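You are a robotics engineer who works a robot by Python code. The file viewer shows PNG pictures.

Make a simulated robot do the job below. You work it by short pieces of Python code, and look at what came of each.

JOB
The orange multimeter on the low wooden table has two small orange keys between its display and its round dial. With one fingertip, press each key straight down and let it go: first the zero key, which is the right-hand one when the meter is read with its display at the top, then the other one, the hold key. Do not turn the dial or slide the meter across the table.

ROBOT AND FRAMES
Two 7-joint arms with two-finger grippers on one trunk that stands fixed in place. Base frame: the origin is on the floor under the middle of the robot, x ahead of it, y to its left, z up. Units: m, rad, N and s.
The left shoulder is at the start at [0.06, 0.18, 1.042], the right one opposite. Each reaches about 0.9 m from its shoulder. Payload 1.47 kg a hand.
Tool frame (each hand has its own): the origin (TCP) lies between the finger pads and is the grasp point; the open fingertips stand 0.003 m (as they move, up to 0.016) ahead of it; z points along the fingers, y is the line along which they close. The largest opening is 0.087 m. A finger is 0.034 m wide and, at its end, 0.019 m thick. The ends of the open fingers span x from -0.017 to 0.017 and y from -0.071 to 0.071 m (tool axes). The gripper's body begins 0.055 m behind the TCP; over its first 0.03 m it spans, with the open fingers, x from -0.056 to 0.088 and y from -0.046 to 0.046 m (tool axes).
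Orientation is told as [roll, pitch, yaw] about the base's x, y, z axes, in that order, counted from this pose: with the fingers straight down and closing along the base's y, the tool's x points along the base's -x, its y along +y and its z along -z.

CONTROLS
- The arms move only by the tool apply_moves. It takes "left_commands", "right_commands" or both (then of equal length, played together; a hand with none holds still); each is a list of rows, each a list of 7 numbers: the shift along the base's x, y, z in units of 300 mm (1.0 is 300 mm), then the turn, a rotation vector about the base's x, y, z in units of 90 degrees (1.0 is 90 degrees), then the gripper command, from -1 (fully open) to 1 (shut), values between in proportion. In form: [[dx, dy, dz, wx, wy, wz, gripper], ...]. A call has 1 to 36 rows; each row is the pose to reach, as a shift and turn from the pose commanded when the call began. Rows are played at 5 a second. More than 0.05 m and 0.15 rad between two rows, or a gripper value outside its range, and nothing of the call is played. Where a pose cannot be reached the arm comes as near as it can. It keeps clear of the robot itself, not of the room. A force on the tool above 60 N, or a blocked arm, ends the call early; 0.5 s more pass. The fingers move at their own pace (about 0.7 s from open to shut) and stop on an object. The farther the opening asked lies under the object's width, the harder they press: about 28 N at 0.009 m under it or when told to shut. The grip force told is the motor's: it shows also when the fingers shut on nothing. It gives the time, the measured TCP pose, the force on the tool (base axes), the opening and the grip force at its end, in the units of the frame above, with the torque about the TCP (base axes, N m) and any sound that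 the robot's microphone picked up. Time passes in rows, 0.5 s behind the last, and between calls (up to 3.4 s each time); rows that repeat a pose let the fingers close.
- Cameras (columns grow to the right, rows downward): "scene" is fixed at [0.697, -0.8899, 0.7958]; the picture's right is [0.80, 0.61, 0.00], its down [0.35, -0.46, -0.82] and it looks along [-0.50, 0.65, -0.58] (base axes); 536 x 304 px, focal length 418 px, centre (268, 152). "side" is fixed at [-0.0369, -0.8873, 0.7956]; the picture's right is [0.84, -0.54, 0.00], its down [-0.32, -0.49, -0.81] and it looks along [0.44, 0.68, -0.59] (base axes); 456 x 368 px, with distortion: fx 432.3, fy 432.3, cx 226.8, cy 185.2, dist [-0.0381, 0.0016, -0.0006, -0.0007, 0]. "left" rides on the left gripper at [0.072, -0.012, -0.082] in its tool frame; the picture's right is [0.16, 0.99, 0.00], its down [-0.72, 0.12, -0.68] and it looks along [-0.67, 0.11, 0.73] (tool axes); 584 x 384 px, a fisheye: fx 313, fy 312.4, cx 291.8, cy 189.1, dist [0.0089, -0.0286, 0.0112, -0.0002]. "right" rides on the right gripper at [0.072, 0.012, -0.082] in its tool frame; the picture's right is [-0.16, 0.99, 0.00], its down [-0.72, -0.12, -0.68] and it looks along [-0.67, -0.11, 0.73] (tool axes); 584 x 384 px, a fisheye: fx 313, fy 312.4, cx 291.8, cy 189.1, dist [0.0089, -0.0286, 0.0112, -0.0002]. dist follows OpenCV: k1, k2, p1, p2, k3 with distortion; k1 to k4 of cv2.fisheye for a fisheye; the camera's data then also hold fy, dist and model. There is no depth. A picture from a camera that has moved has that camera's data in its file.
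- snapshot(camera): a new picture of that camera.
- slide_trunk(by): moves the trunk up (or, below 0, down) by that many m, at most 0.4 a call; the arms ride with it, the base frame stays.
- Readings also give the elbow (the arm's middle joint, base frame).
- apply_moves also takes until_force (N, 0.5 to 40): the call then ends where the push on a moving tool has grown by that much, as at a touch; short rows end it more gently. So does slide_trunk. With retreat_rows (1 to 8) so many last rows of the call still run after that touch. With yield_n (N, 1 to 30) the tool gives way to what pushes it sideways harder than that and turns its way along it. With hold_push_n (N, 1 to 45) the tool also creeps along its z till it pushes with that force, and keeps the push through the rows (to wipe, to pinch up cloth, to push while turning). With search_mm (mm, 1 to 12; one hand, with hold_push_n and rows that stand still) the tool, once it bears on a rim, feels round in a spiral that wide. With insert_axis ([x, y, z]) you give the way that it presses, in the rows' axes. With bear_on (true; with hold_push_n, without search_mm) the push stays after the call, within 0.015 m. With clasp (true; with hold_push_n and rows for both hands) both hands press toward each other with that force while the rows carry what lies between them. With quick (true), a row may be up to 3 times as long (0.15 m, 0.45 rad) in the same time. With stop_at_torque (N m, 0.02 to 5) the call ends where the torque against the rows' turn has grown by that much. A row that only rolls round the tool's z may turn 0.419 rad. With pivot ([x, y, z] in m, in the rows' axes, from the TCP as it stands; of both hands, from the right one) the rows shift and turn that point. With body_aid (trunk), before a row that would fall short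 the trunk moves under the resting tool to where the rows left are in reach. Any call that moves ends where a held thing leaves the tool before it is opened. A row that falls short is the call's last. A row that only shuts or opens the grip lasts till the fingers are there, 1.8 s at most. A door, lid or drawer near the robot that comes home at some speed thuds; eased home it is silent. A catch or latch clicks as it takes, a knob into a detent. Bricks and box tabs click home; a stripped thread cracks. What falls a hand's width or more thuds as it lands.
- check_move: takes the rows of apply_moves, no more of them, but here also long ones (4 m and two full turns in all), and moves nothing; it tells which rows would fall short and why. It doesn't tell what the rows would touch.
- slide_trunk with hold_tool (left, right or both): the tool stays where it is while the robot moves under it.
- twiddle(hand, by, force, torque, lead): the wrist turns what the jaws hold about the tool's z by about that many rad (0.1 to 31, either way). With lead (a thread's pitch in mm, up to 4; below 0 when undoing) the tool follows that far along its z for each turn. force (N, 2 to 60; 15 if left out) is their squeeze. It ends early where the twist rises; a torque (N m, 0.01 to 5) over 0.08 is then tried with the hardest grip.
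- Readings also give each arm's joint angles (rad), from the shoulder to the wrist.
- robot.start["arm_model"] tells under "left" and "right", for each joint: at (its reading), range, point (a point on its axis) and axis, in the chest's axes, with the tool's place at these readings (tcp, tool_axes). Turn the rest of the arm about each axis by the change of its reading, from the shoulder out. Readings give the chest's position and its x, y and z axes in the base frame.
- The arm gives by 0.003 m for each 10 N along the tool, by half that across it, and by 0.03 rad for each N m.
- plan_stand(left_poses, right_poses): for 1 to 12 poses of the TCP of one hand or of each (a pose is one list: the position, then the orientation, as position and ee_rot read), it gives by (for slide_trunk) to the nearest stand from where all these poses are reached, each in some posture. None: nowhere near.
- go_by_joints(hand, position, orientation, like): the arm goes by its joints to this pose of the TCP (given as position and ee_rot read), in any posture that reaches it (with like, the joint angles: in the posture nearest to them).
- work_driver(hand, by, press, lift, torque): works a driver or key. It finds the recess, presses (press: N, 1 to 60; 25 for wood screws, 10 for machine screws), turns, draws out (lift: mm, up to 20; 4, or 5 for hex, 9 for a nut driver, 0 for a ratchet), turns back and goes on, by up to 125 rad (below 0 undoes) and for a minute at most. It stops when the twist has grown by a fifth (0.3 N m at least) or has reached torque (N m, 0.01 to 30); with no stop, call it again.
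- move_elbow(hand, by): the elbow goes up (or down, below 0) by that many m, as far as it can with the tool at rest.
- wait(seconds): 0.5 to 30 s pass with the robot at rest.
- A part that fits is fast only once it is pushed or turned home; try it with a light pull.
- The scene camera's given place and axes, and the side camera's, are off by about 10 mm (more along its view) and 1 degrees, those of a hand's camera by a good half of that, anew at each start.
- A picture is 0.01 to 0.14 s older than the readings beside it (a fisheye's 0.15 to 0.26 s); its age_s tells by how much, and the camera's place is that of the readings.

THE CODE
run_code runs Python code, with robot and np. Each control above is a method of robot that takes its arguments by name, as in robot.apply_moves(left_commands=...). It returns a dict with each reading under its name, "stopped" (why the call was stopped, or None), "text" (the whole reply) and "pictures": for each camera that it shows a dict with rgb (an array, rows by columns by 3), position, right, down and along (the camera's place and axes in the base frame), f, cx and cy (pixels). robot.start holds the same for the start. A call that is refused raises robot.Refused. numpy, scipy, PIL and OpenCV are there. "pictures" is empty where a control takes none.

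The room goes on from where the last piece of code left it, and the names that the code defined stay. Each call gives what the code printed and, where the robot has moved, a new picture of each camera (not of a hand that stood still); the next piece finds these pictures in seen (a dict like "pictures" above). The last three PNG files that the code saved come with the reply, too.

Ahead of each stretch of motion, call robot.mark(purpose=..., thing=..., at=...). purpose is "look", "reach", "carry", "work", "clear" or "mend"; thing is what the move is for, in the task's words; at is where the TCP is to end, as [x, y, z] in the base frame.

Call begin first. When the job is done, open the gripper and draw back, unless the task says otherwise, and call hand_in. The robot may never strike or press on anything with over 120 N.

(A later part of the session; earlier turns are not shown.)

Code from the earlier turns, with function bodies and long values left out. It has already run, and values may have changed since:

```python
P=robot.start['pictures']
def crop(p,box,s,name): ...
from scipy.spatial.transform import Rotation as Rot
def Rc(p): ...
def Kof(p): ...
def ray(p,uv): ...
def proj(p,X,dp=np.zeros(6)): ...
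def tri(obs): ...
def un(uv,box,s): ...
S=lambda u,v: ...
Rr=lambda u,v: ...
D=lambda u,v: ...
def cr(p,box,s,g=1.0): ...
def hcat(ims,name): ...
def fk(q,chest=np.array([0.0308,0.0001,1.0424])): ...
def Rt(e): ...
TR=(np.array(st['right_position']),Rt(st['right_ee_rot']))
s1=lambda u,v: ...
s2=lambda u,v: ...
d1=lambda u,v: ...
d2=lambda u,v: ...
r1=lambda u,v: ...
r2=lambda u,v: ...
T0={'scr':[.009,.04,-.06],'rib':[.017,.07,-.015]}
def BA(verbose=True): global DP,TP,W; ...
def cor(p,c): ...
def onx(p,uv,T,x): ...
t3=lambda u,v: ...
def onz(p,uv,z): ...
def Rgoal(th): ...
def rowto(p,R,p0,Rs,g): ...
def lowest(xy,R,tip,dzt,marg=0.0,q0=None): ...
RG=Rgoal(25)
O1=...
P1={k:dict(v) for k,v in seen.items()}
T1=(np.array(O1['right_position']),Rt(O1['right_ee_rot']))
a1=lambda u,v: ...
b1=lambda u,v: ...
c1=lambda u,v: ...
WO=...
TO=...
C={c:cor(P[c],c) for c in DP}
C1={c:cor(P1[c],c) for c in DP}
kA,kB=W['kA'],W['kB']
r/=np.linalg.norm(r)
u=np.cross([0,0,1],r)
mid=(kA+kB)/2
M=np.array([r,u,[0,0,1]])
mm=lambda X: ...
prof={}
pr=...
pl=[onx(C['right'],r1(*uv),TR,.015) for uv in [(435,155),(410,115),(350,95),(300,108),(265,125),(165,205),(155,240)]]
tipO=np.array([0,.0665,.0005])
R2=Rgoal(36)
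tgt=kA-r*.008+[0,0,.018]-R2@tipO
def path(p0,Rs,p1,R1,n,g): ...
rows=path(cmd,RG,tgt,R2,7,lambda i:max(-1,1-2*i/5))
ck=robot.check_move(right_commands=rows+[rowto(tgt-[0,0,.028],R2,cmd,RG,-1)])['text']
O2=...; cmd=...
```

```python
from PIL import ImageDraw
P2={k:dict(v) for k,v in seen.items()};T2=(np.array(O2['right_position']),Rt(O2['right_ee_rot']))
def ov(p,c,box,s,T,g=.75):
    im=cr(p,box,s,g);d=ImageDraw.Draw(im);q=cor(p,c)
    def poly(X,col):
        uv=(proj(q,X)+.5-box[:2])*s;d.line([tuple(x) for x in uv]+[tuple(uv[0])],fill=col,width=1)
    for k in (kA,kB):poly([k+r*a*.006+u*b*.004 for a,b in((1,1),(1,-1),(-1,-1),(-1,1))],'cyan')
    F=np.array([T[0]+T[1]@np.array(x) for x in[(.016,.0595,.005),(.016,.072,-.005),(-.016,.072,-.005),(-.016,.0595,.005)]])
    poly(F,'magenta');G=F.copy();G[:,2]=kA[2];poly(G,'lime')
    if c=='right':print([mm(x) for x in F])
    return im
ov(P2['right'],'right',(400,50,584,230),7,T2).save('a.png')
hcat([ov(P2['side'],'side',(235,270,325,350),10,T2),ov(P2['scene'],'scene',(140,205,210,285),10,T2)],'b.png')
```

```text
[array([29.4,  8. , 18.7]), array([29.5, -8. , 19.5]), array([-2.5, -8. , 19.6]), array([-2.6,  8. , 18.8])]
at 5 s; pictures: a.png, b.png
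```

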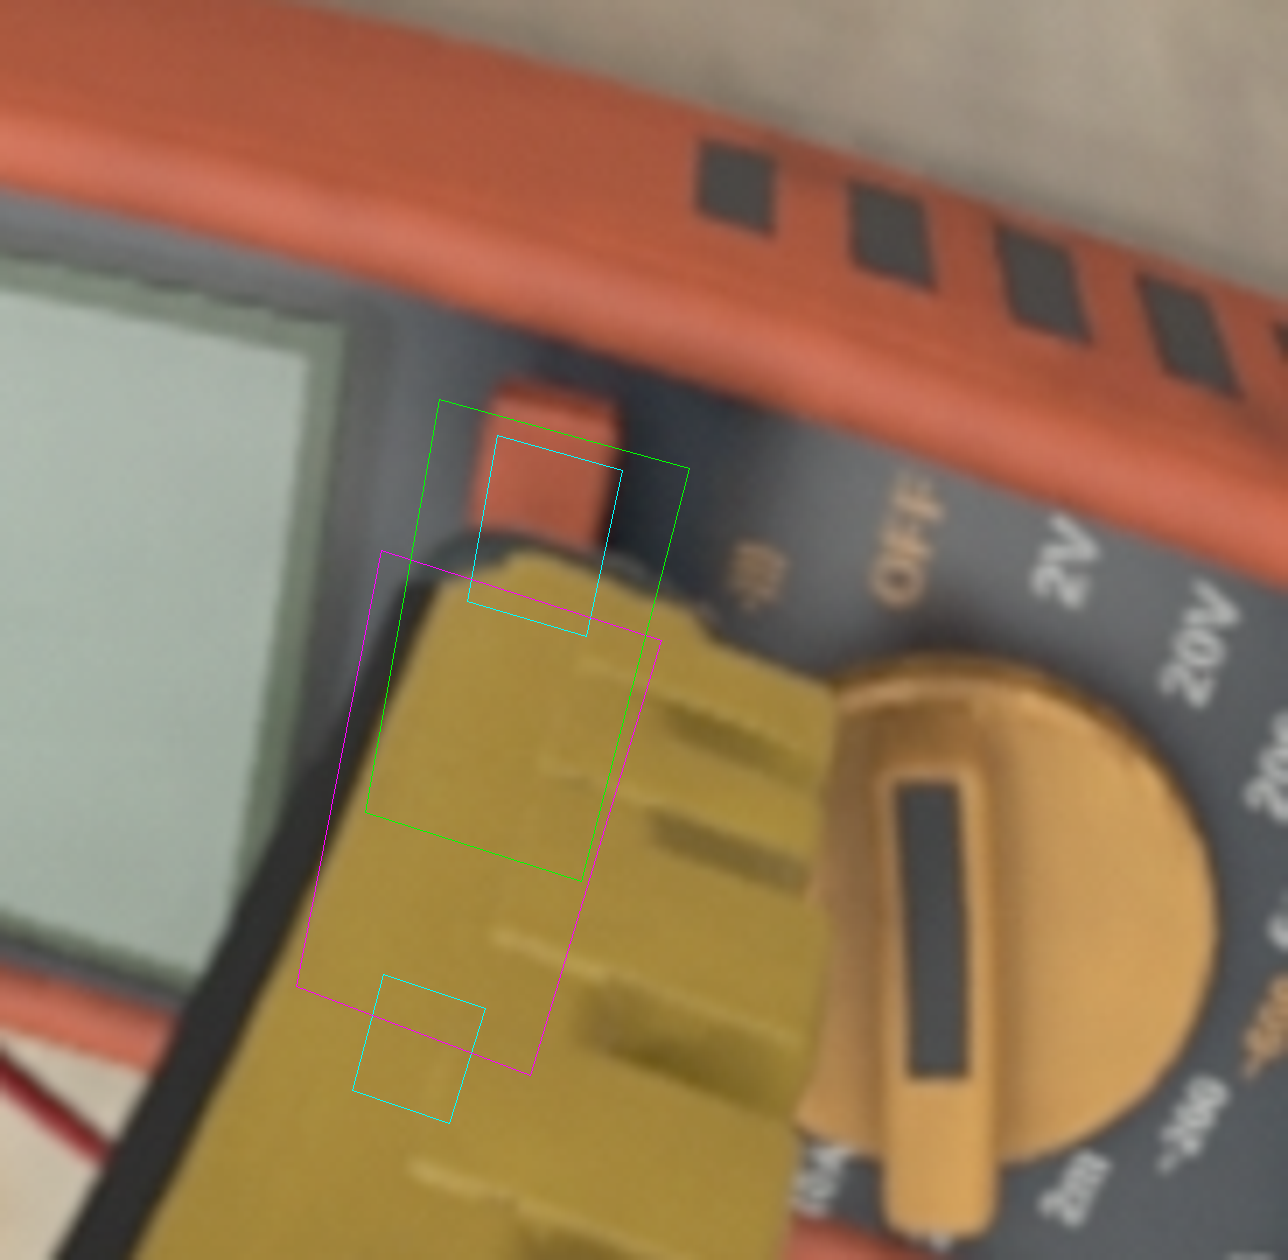

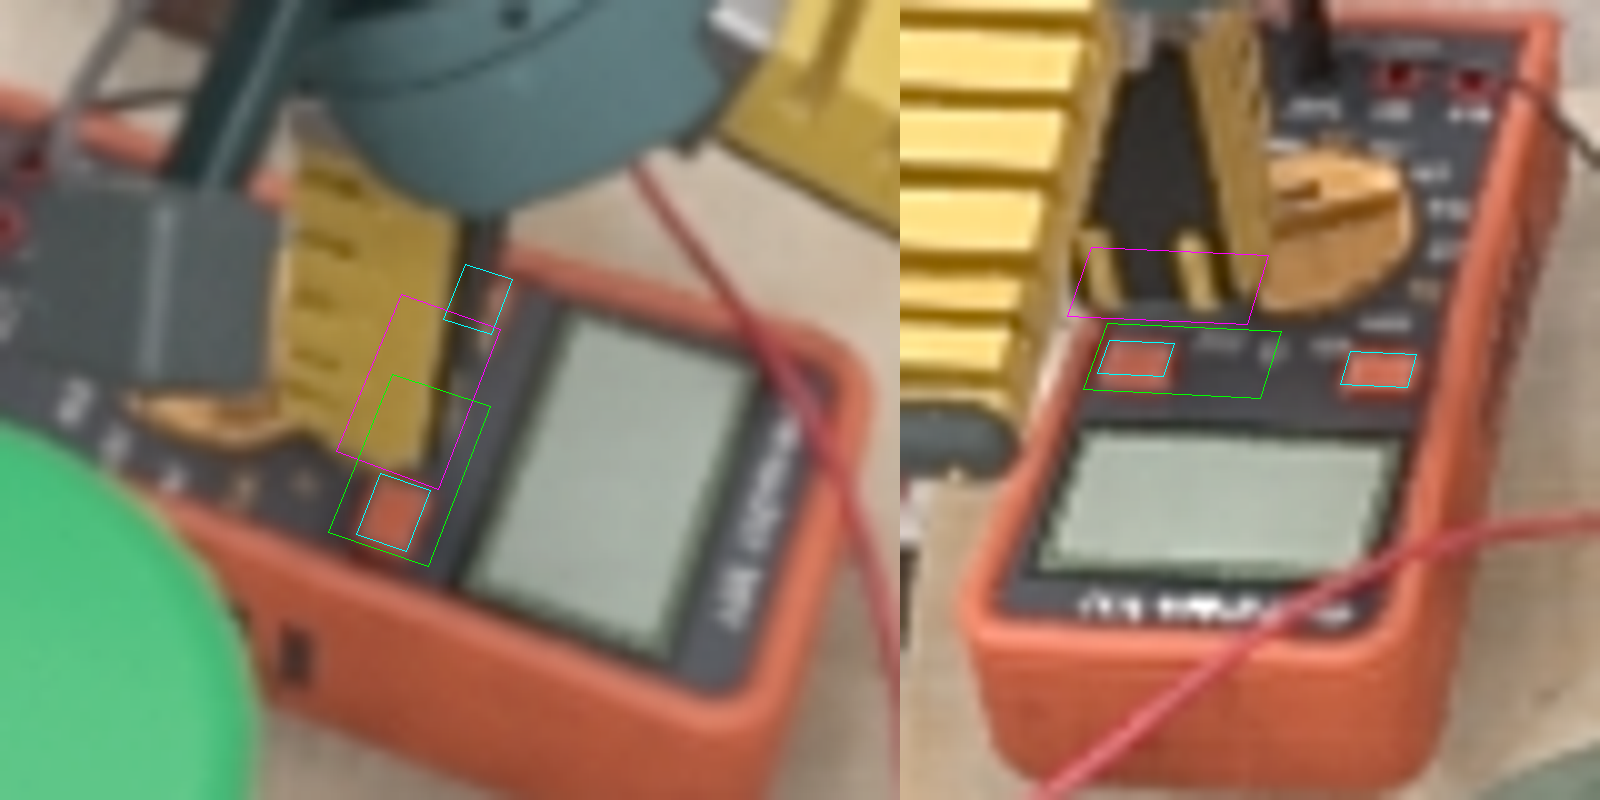

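```python
adj=u*.001+r*.0015
ds=[.004,.009,.013,.0155]+list(np.arange(.0167,.0275,.0012))
rows=[[float(x) for x in (adj*min(1,(i+1)/2)-[0,0,d])/.3]+[0,0,0,-1] for i,d in enumerate(ds)]
robot.mark(purpose='work',thing='zero key of the multimeter',at=[float(x) for x in cmd+adj-[0,0,.021]])
o=robot.apply_moves(right_commands=rows,until_force=6);print(o['text']);O3=o
T3=(np.array(o['right_position']),Rt(o['right_ee_rot']));P3=o['pictures']
print(mm(T3[0]+T3[1]@tipO),list(P3))
if 'right' in P3: ov(P3['right'],'right',(400,50,584,230),6,T3).save('a.png')
if 'side' in P3 and 'scene' in P3: hcat([cr(P3['side'],(235,270,325,350),10,.75),cr(P3['scene'],(140,205,210,285),10,.75)],'b.png')
```

```text
t: 7.4
left_position: [0.3936, -0.0166, 0.4452]
left_ee_rot: [0.001, 0.001, 0.0]
left_wrist_force: [0.3, 0.0, 0.0]
left_ft_torque: [-0.01, 0.01, -0.03]
left_gripper_width: 0.0869
left_gripper_force: 0.0
left_joint angles: [-0.173, 1.665, 0.0, 1.649, 1.272, -0.361, -1.07]
left_elbow: [0.417, 0.0957, 0.9558]
right_position: [0.2784, -0.6317, 0.2802]
right_ee_rot: [-0.621, 0.0, 0.592]
right_wrist_force: [0.1, -0.6, 2.1]
right_ft_torque: [0.13, 0.14, -0.02]
right_gripper_width: 0.0872
right_gripper_force: 0.0
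right_joint angles: [1.154, 1.923, -0.363, 0.641, -0.276, -0.382, -1.206]
right_elbow: [0.1809, -0.4137, 0.7487]
right joints allow a turn about the tool's z of: [5.934, -2.269]
trunk travel left (down, up): [-0.002, 0.228]
chest position: [0.0288, -0.0003, 1.003]
chest axes: [[1.0, 0.0, 0.0], [0.0, 1.0, -0.0001], [0.0, 0.0001, 1.0]]
heard: click
stopped in row 9 (right hand): the force on the tool changed by as much as was asked; the commanded pose now lies on the row's line, as far along as the tool got
[14.3  1.8  2.9] []
at 7 s; pictures: scene, right, side
```

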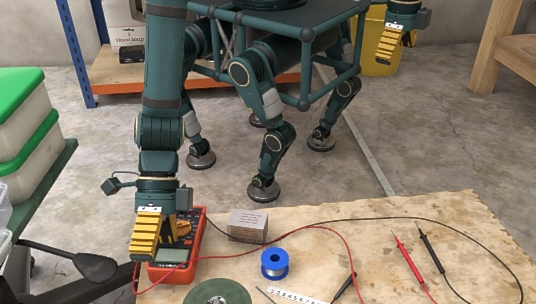

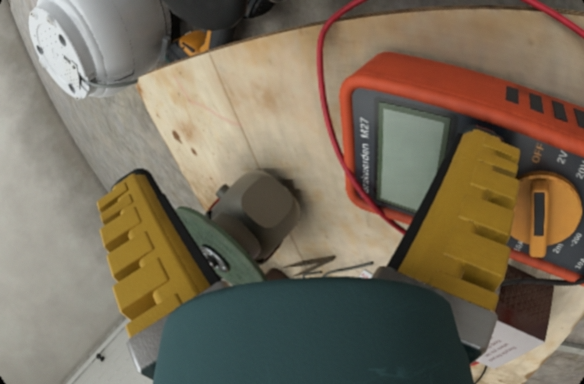

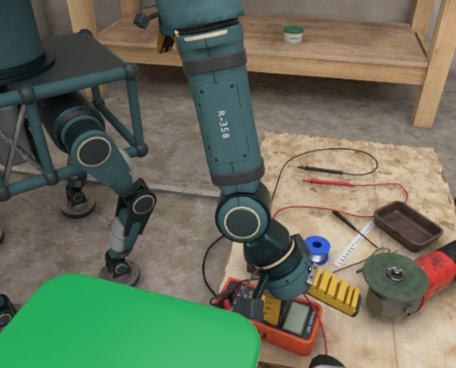

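```python
P3={k:dict(v) for k,v in seen.items()}
ov(P3['right'],'right',(400,50,584,230),6,T3,.6).save('a.png')
hcat([cr(P2['side'],(250,295,300,340),14,.7),cr(P3['side'],(250,295,300,340),14,.7)],'b.png')
hcat([cr(P2['scene'],(150,215,200,260),14,.7),cr(P3['scene'],(150,215,200,260),14,.7)],'c.png')
```

```text
[array([30.3, 10. ,  3.3]), array([30.3, -5.9,  4.2]), array([-1.7, -5.9,  4.2]), array([-1.7, 10.1,  3.3])]
at 7 s; pictures: a.png, b.png, c.png
```

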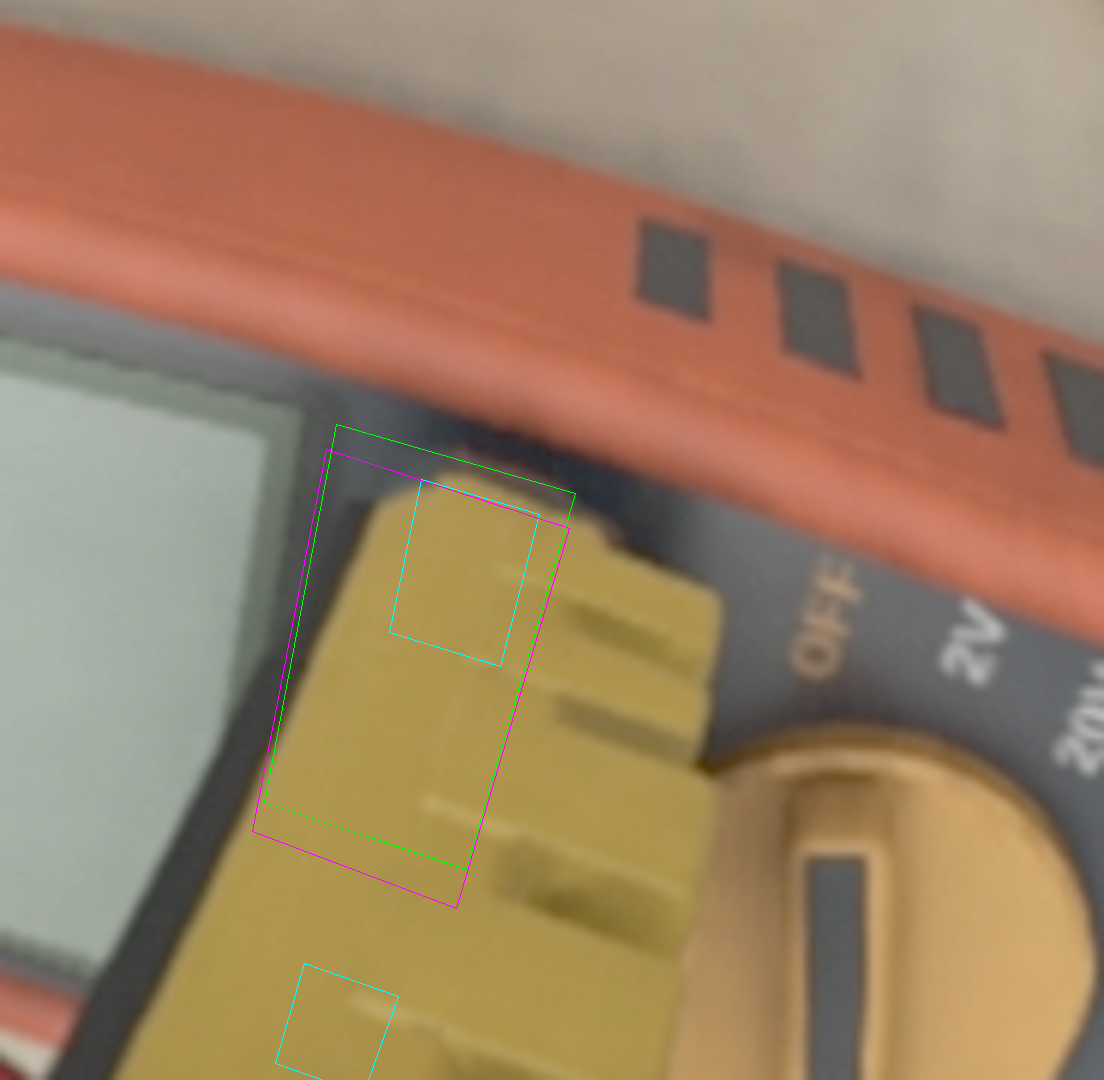

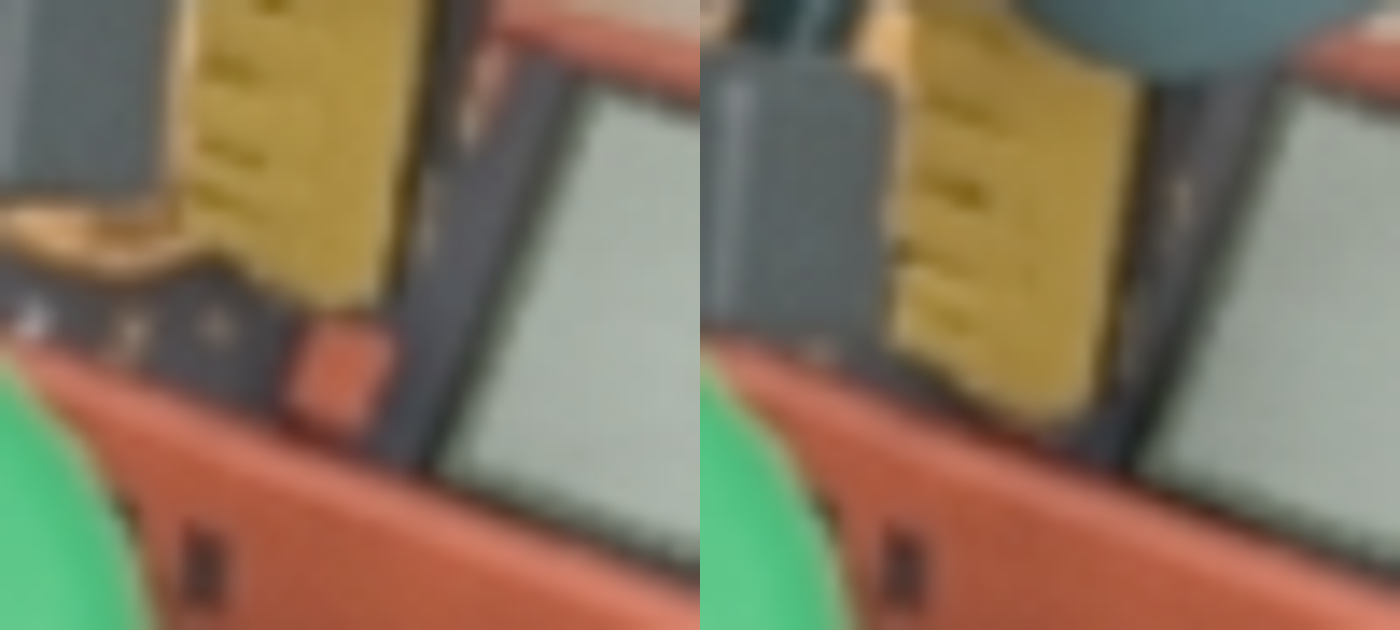

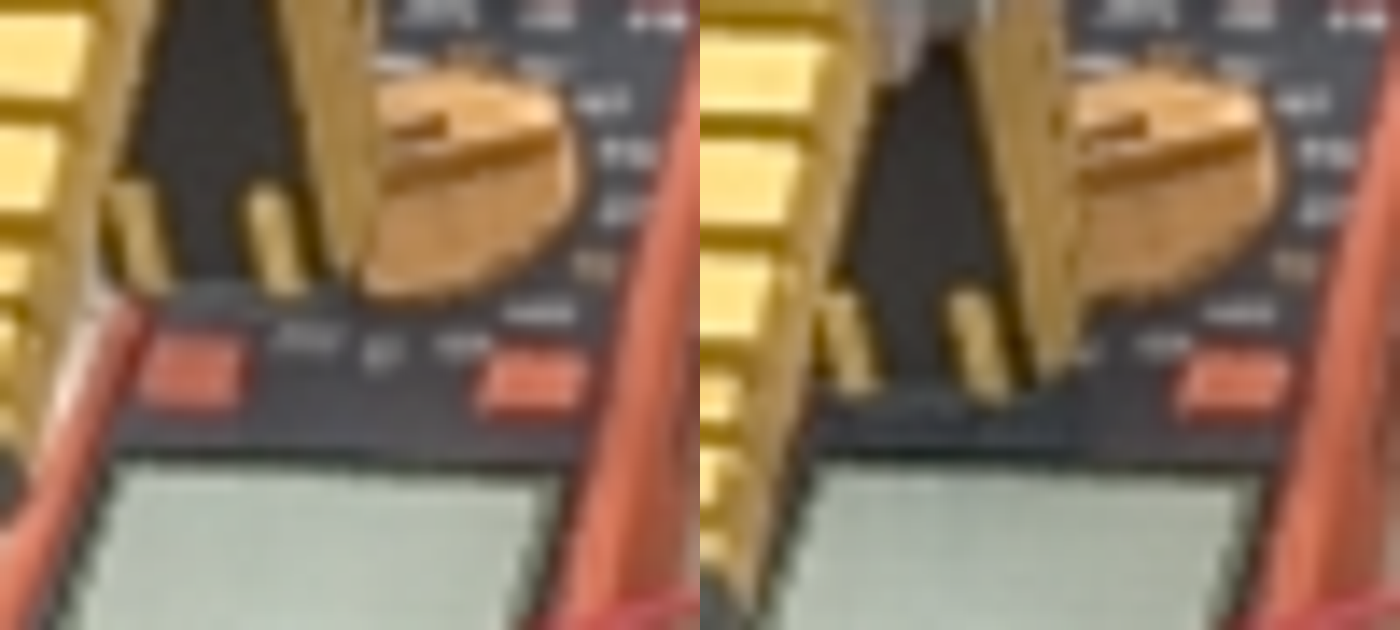

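```python
sh=-r*.028-u*.0005
seq=[(0,.005),(0,.012),(.15,.016),(.5,.017),(.85,.016),(1,.014)]
rows=[[float(x) for x in (sh*a+[0,0,z])/.3]+[0,0,0,-1] for a,z in seq]
robot.mark(purpose='reach',thing='hold key of the multimeter',at=[float(x) for x in T3[0]+sh+[0,0,.014]])
o=robot.apply_moves(right_commands=rows);print(o['text']);O4=o
T4=(np.array(o['right_position']),Rt(o['right_ee_rot']));print(mm(T4[0]+T4[1]@tipO))
P4={c:robot.snapshot(camera=c)['pictures'][c] for c in('right','scene','side')}
ov(P4['right'],'right',(400,20,584,200),6,T4).save('a.png')
hcat([ov(P4['side'],'side',(235,270,325,350),10,T4),ov(P4['scene'],'scene',(140,205,210,285),10,T4)],'b.png')
```

```text
t: 9.0
left_position: [0.3937, -0.0166, 0.4452]
left_ee_rot: [0.001, 0.001, 0.0]
left_wrist_force: [0.0, 0.3, 0.2]
left_ft_torque: [0.03, 0.0, -0.01]
left_gripper_width: 0.0869
left_gripper_force: 0.1
left_joint angles: [-0.173, 1.665, 0.0, 1.649, 1.272, -0.361, -1.07]
left_elbow: [0.417, 0.0957, 0.9558]
right_position: [0.2999, -0.6159, 0.2924]
right_ee_rot: [-0.625, 0.002, 0.593]
right_wrist_force: [-0.3, -0.3, -0.2]
right_ft_torque: [-0.01, -0.01, -0.01]
right_gripper_width: 0.0872
right_gripper_force: 0.1
right_joint angles: [1.063, 1.861, -0.384, 0.801, -0.143, -0.454, -1.269]
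right_elbow: [0.2119, -0.4172, 0.77]
right joints allow a turn about the tool's z of: [6.109, -2.443]
trunk travel left (down, up): [-0.002, 0.228]
chest position: [0.0288, -0.0004, 1.003]
chest axes: [[1.0, 0.0, 0.0], [0.0, 1.0, 0.0], [0.0, 0.0, 1.0]]
[-12.2   0.9  14.9]
[array([ 3.8,  9.2, 15.4]), array([ 3.8, -6.8, 16.2]), array([-28.2,  -6.8,  16.1]), array([-28.2,   9.2,  15.3])]
at 9 s; pictures: scene, right, side, a.png, b.png
```

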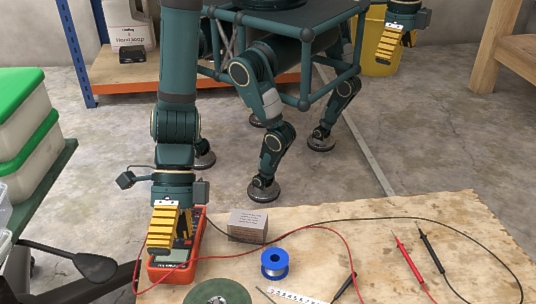

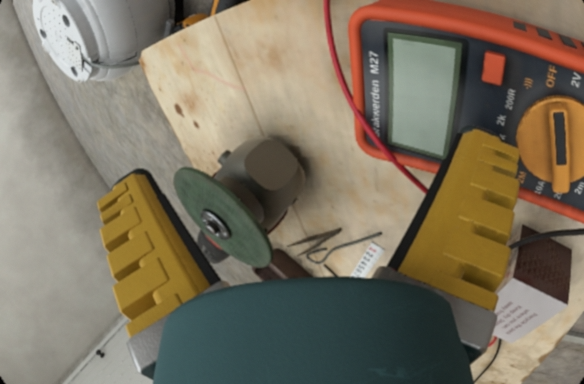

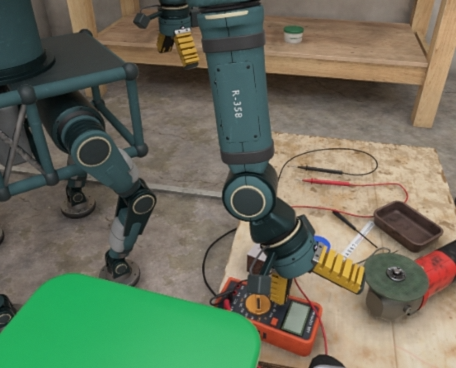

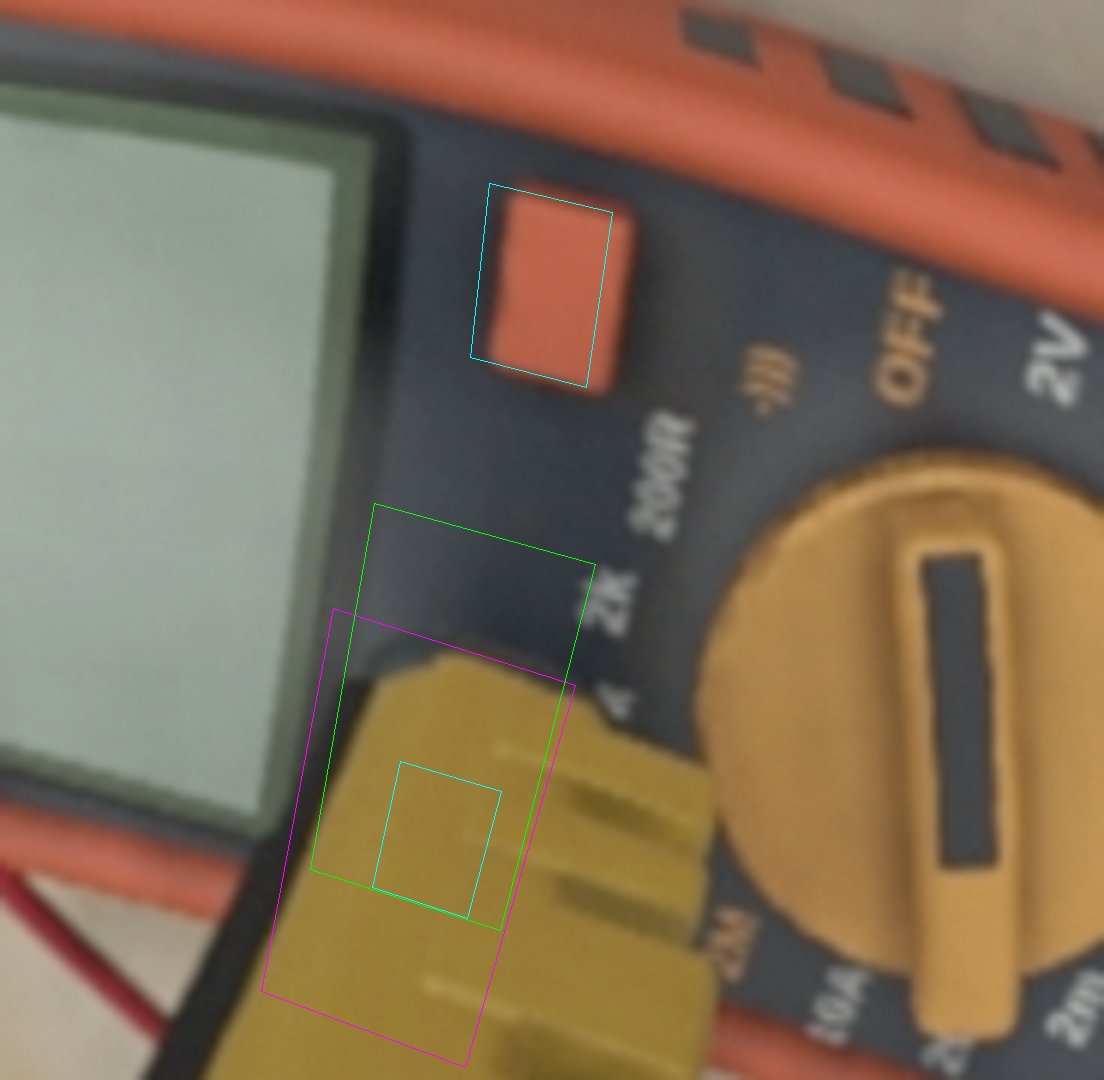

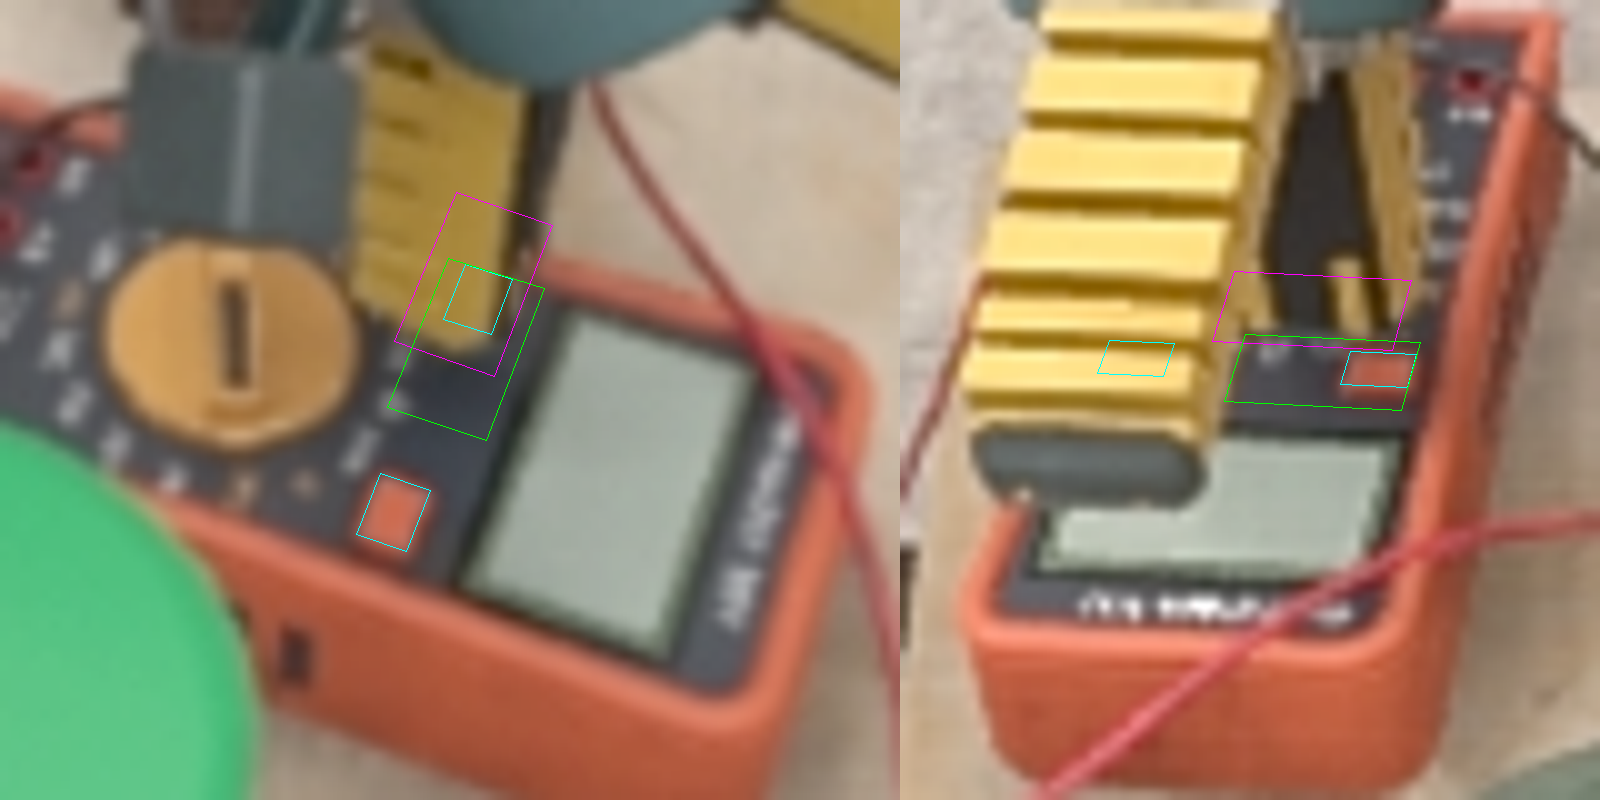

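```python
adj=-r*.0015
ds=[.003,.0065,.009]+list(np.arange(.0102,.0225,.0012))
rows=[[float(x) for x in (adj*min(1,(i+1)/2)-[0,0,d])/.3]+[0,0,0,-1] for i,d in enumerate(ds)]
robot.mark(purpose='work',thing='hold key of the multimeter',at=[float(x) for x in T4[0]+adj-[0,0,.0125]])
o=robot.apply_moves(right_commands=rows,until_force=6);print(o['text']);O5=o
T5=(np.array(o['right_position']),Rt(o['right_ee_rot']));print(mm(T5[0]+T5[1]@tipO))
P5={c:robot.snapshot(camera=c)['pictures'][c] for c in('scene','side')}
hcat([cr(P5['side'],(235,270,325,350),10,.75),cr(P5['scene'],(140,205,210,285),10,.75)],'b.png')
```

```text
t: 11.7
left_position: [0.3936, -0.0166, 0.4452]
left_ee_rot: [0.001, 0.001, 0.0]
left_wrist_force: [-0.3, 0.0, -0.5]
left_ft_torque: [-0.02, -0.01, -0.03]
left_gripper_width: 0.0869
left_gripper_force: 0.0
left_joint angles: [-0.173, 1.665, 0.0, 1.649, 1.272, -0.361, -1.068]
left_elbow: [0.417, 0.0957, 0.9558]
right_position: [0.301, -0.6135, 0.2789]
right_ee_rot: [-0.617, -0.001, 0.596]
right_wrist_force: [0.6, -0.7, 1.7]
right_ft_torque: [0.11, 0.05, 0.0]
right_gripper_width: 0.0872
right_gripper_force: 0.0
right_joint angles: [1.086, 1.922, -0.384, 0.679, -0.162, -0.389, -1.255]
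right_elbow: [0.2001, -0.4107, 0.751]
right joints allow a turn about the tool's z of: [5.76, -2.269]
trunk travel left (down, up): [-0.002, 0.228]
chest position: [0.0288, -0.0003, 1.003]
chest axes: [[1.0, 0.0, 0.0], [0.0, 1.0, -0.0001], [0.0, 0.0001, 1.0]]
heard: click
stopped in row 11 (right hand): the force on the tool changed by as much as was asked; the commanded pose now lies on the row's line, as far along as the tool got
[-14.4  -0.8   1.8]
at 12 s; pictures: scene, right, side, b.png
```

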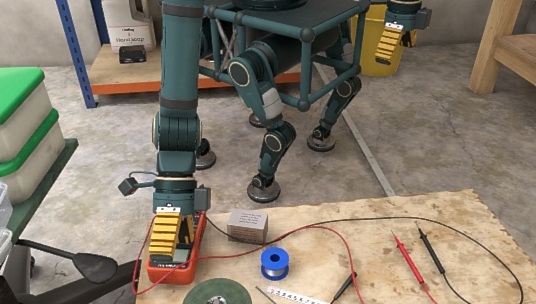

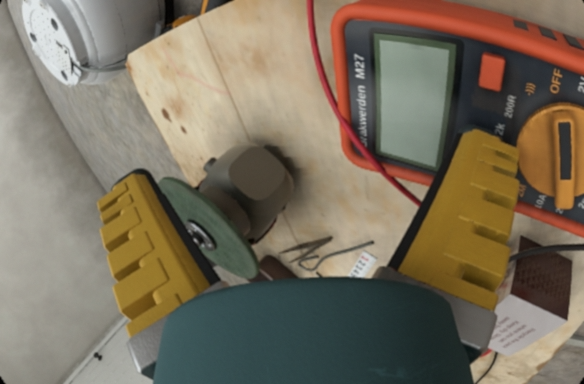

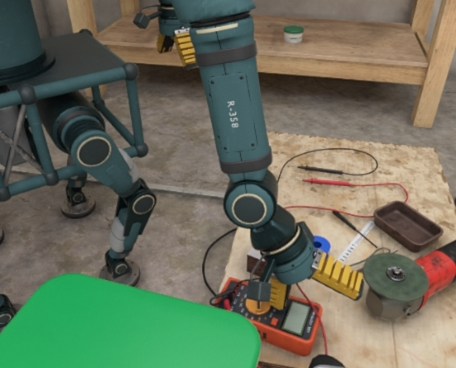

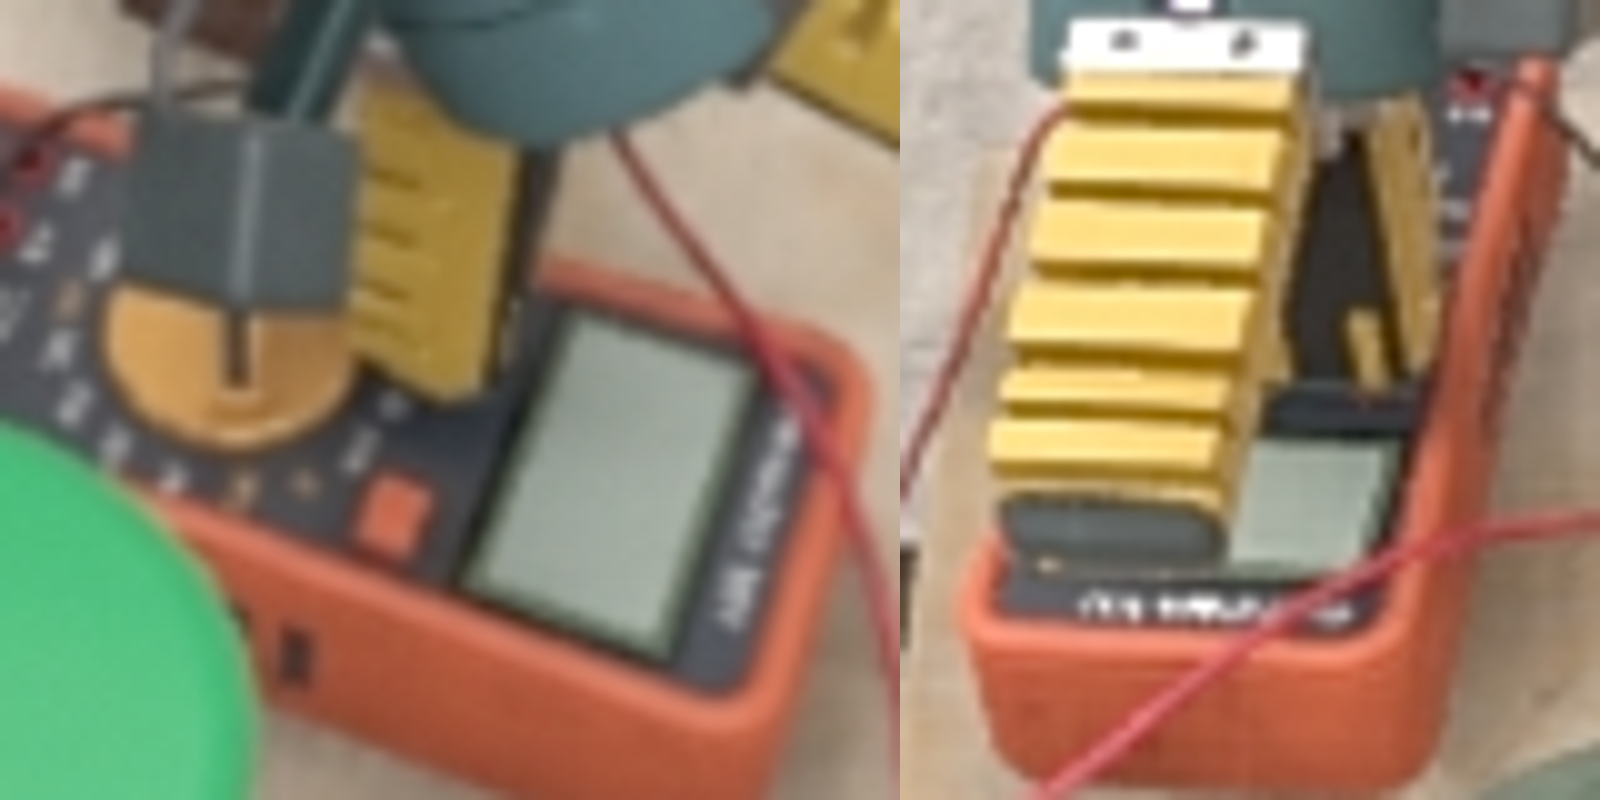

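```python
rows=[[0,0,z/.3,0,0,0,-1] for z in (.006,.02,.05,.09,.125,.15,.16)]
robot.mark(purpose='clear',thing='hold key of the multimeter',at=[float(x) for x in T5[0]+[0,0,.16]])
o=robot.apply_moves(right_commands=rows);print(o['text'])
P6={c:robot.snapshot(camera=c)['pictures'][c] for c in('scene','side')}
hcat([cr(P['scene'],(135,190,220,290),8),cr(P6['scene'],(135,190,220,290),8)],'a.png')
hcat([cr(P['side'],(210,265,330,365),7),cr(P6['side'],(210,265,330,365),7)],'b.png')
```

```text
t: 13.5
left_position: [0.3937, -0.0167, 0.4453]
left_ee_rot: [0.001, 0.001, 0.0]
left_wrist_force: [-0.2, 0.8, -0.3]
left_ft_torque: [0.02, 0.0, 0.01]
left_gripper_width: 0.0869
left_gripper_force: 0.0
left_joint angles: [-0.173, 1.67, -0.002, 1.644, 1.274, -0.36, -1.072]
left_elbow: [0.417, 0.0957, 0.9558]
right_position: [0.3003, -0.6133, 0.4405]
right_ee_rot: [-0.628, -0.002, 0.596]
right_wrist_force: [-0.2, -0.1, -0.4]
right_ft_torque: [-0.03, 0.02, -0.02]
right_gripper_width: 0.0872
right_gripper_force: 0.1
right_joint angles: [0.906, 1.405, -0.4, 1.511, -0.161, -0.689, -1.269]
right_elbow: [0.2715, -0.4677, 0.9252]
right joints allow a turn about the tool's z of: [6.283, -2.967]
trunk travel left (down, up): [-0.002, 0.228]
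chest position: [0.0306, 0.0001, 1.0036]
chest axes: [[1.0, 0.0, 0.0001], [0.0, 1.0, -0.0001], [-0.0001, 0.0001, 1.0]]
at 13 s; pictures: scene, right, side, a.png, b.png
```

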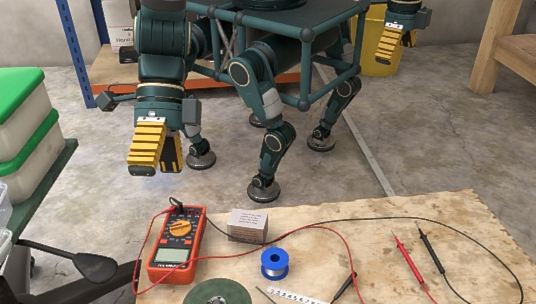

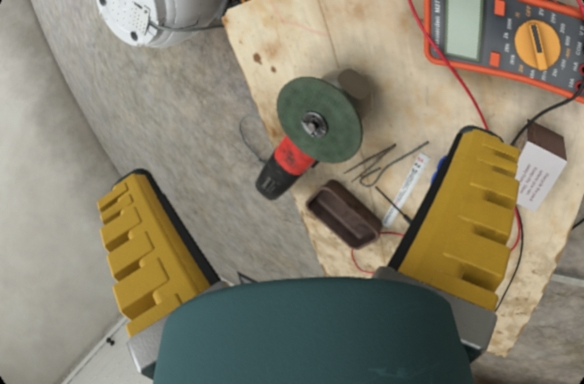

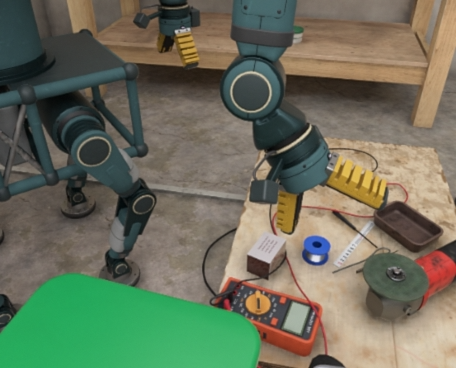

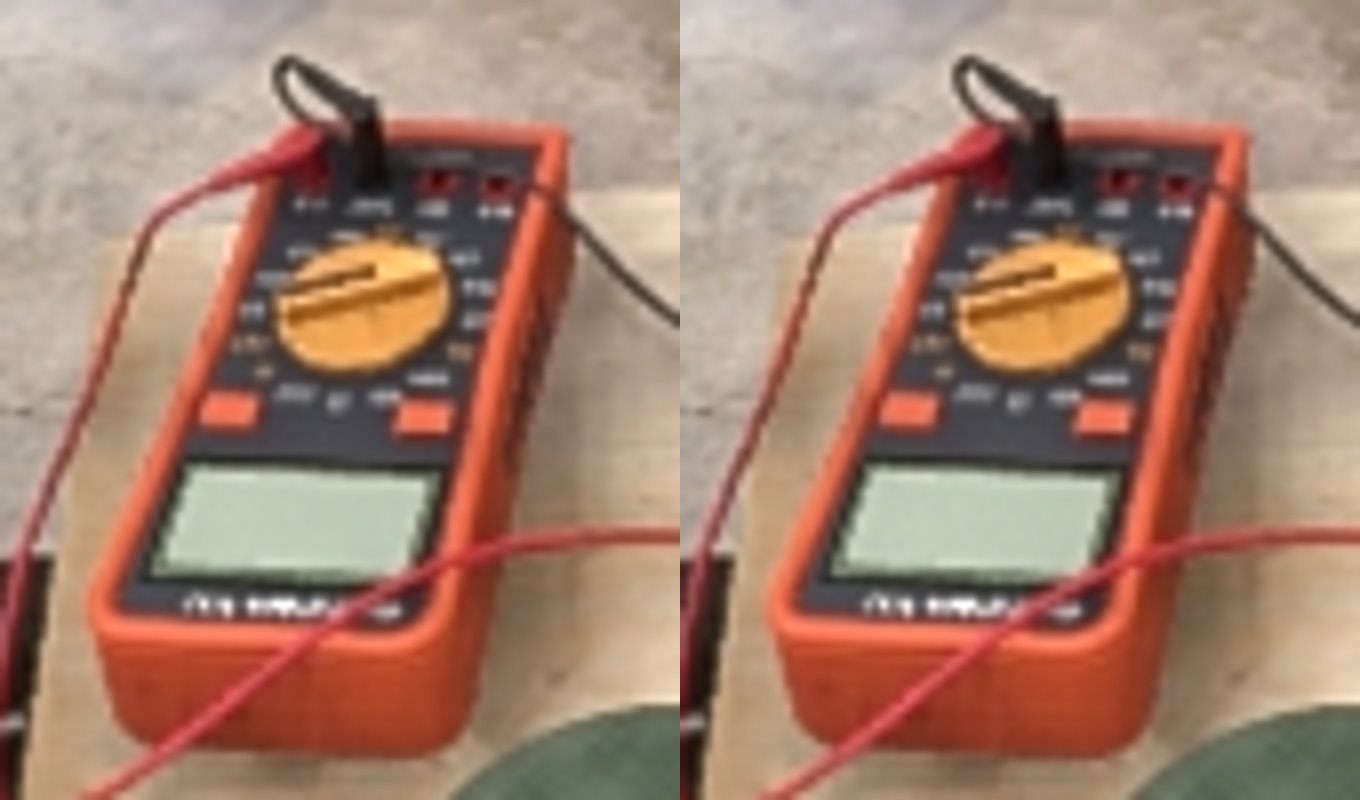

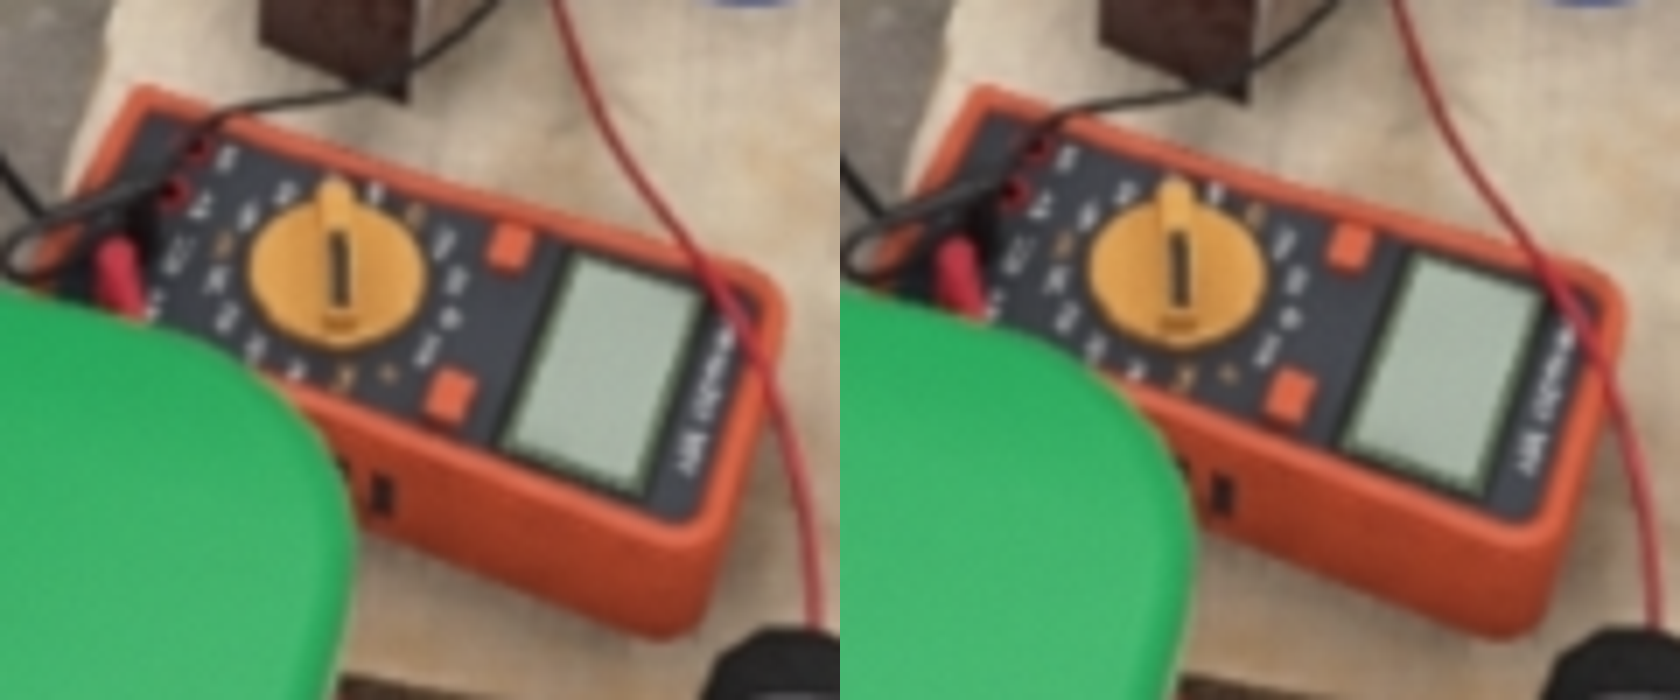

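Request:
hand_in()

```text
Handed in.
```

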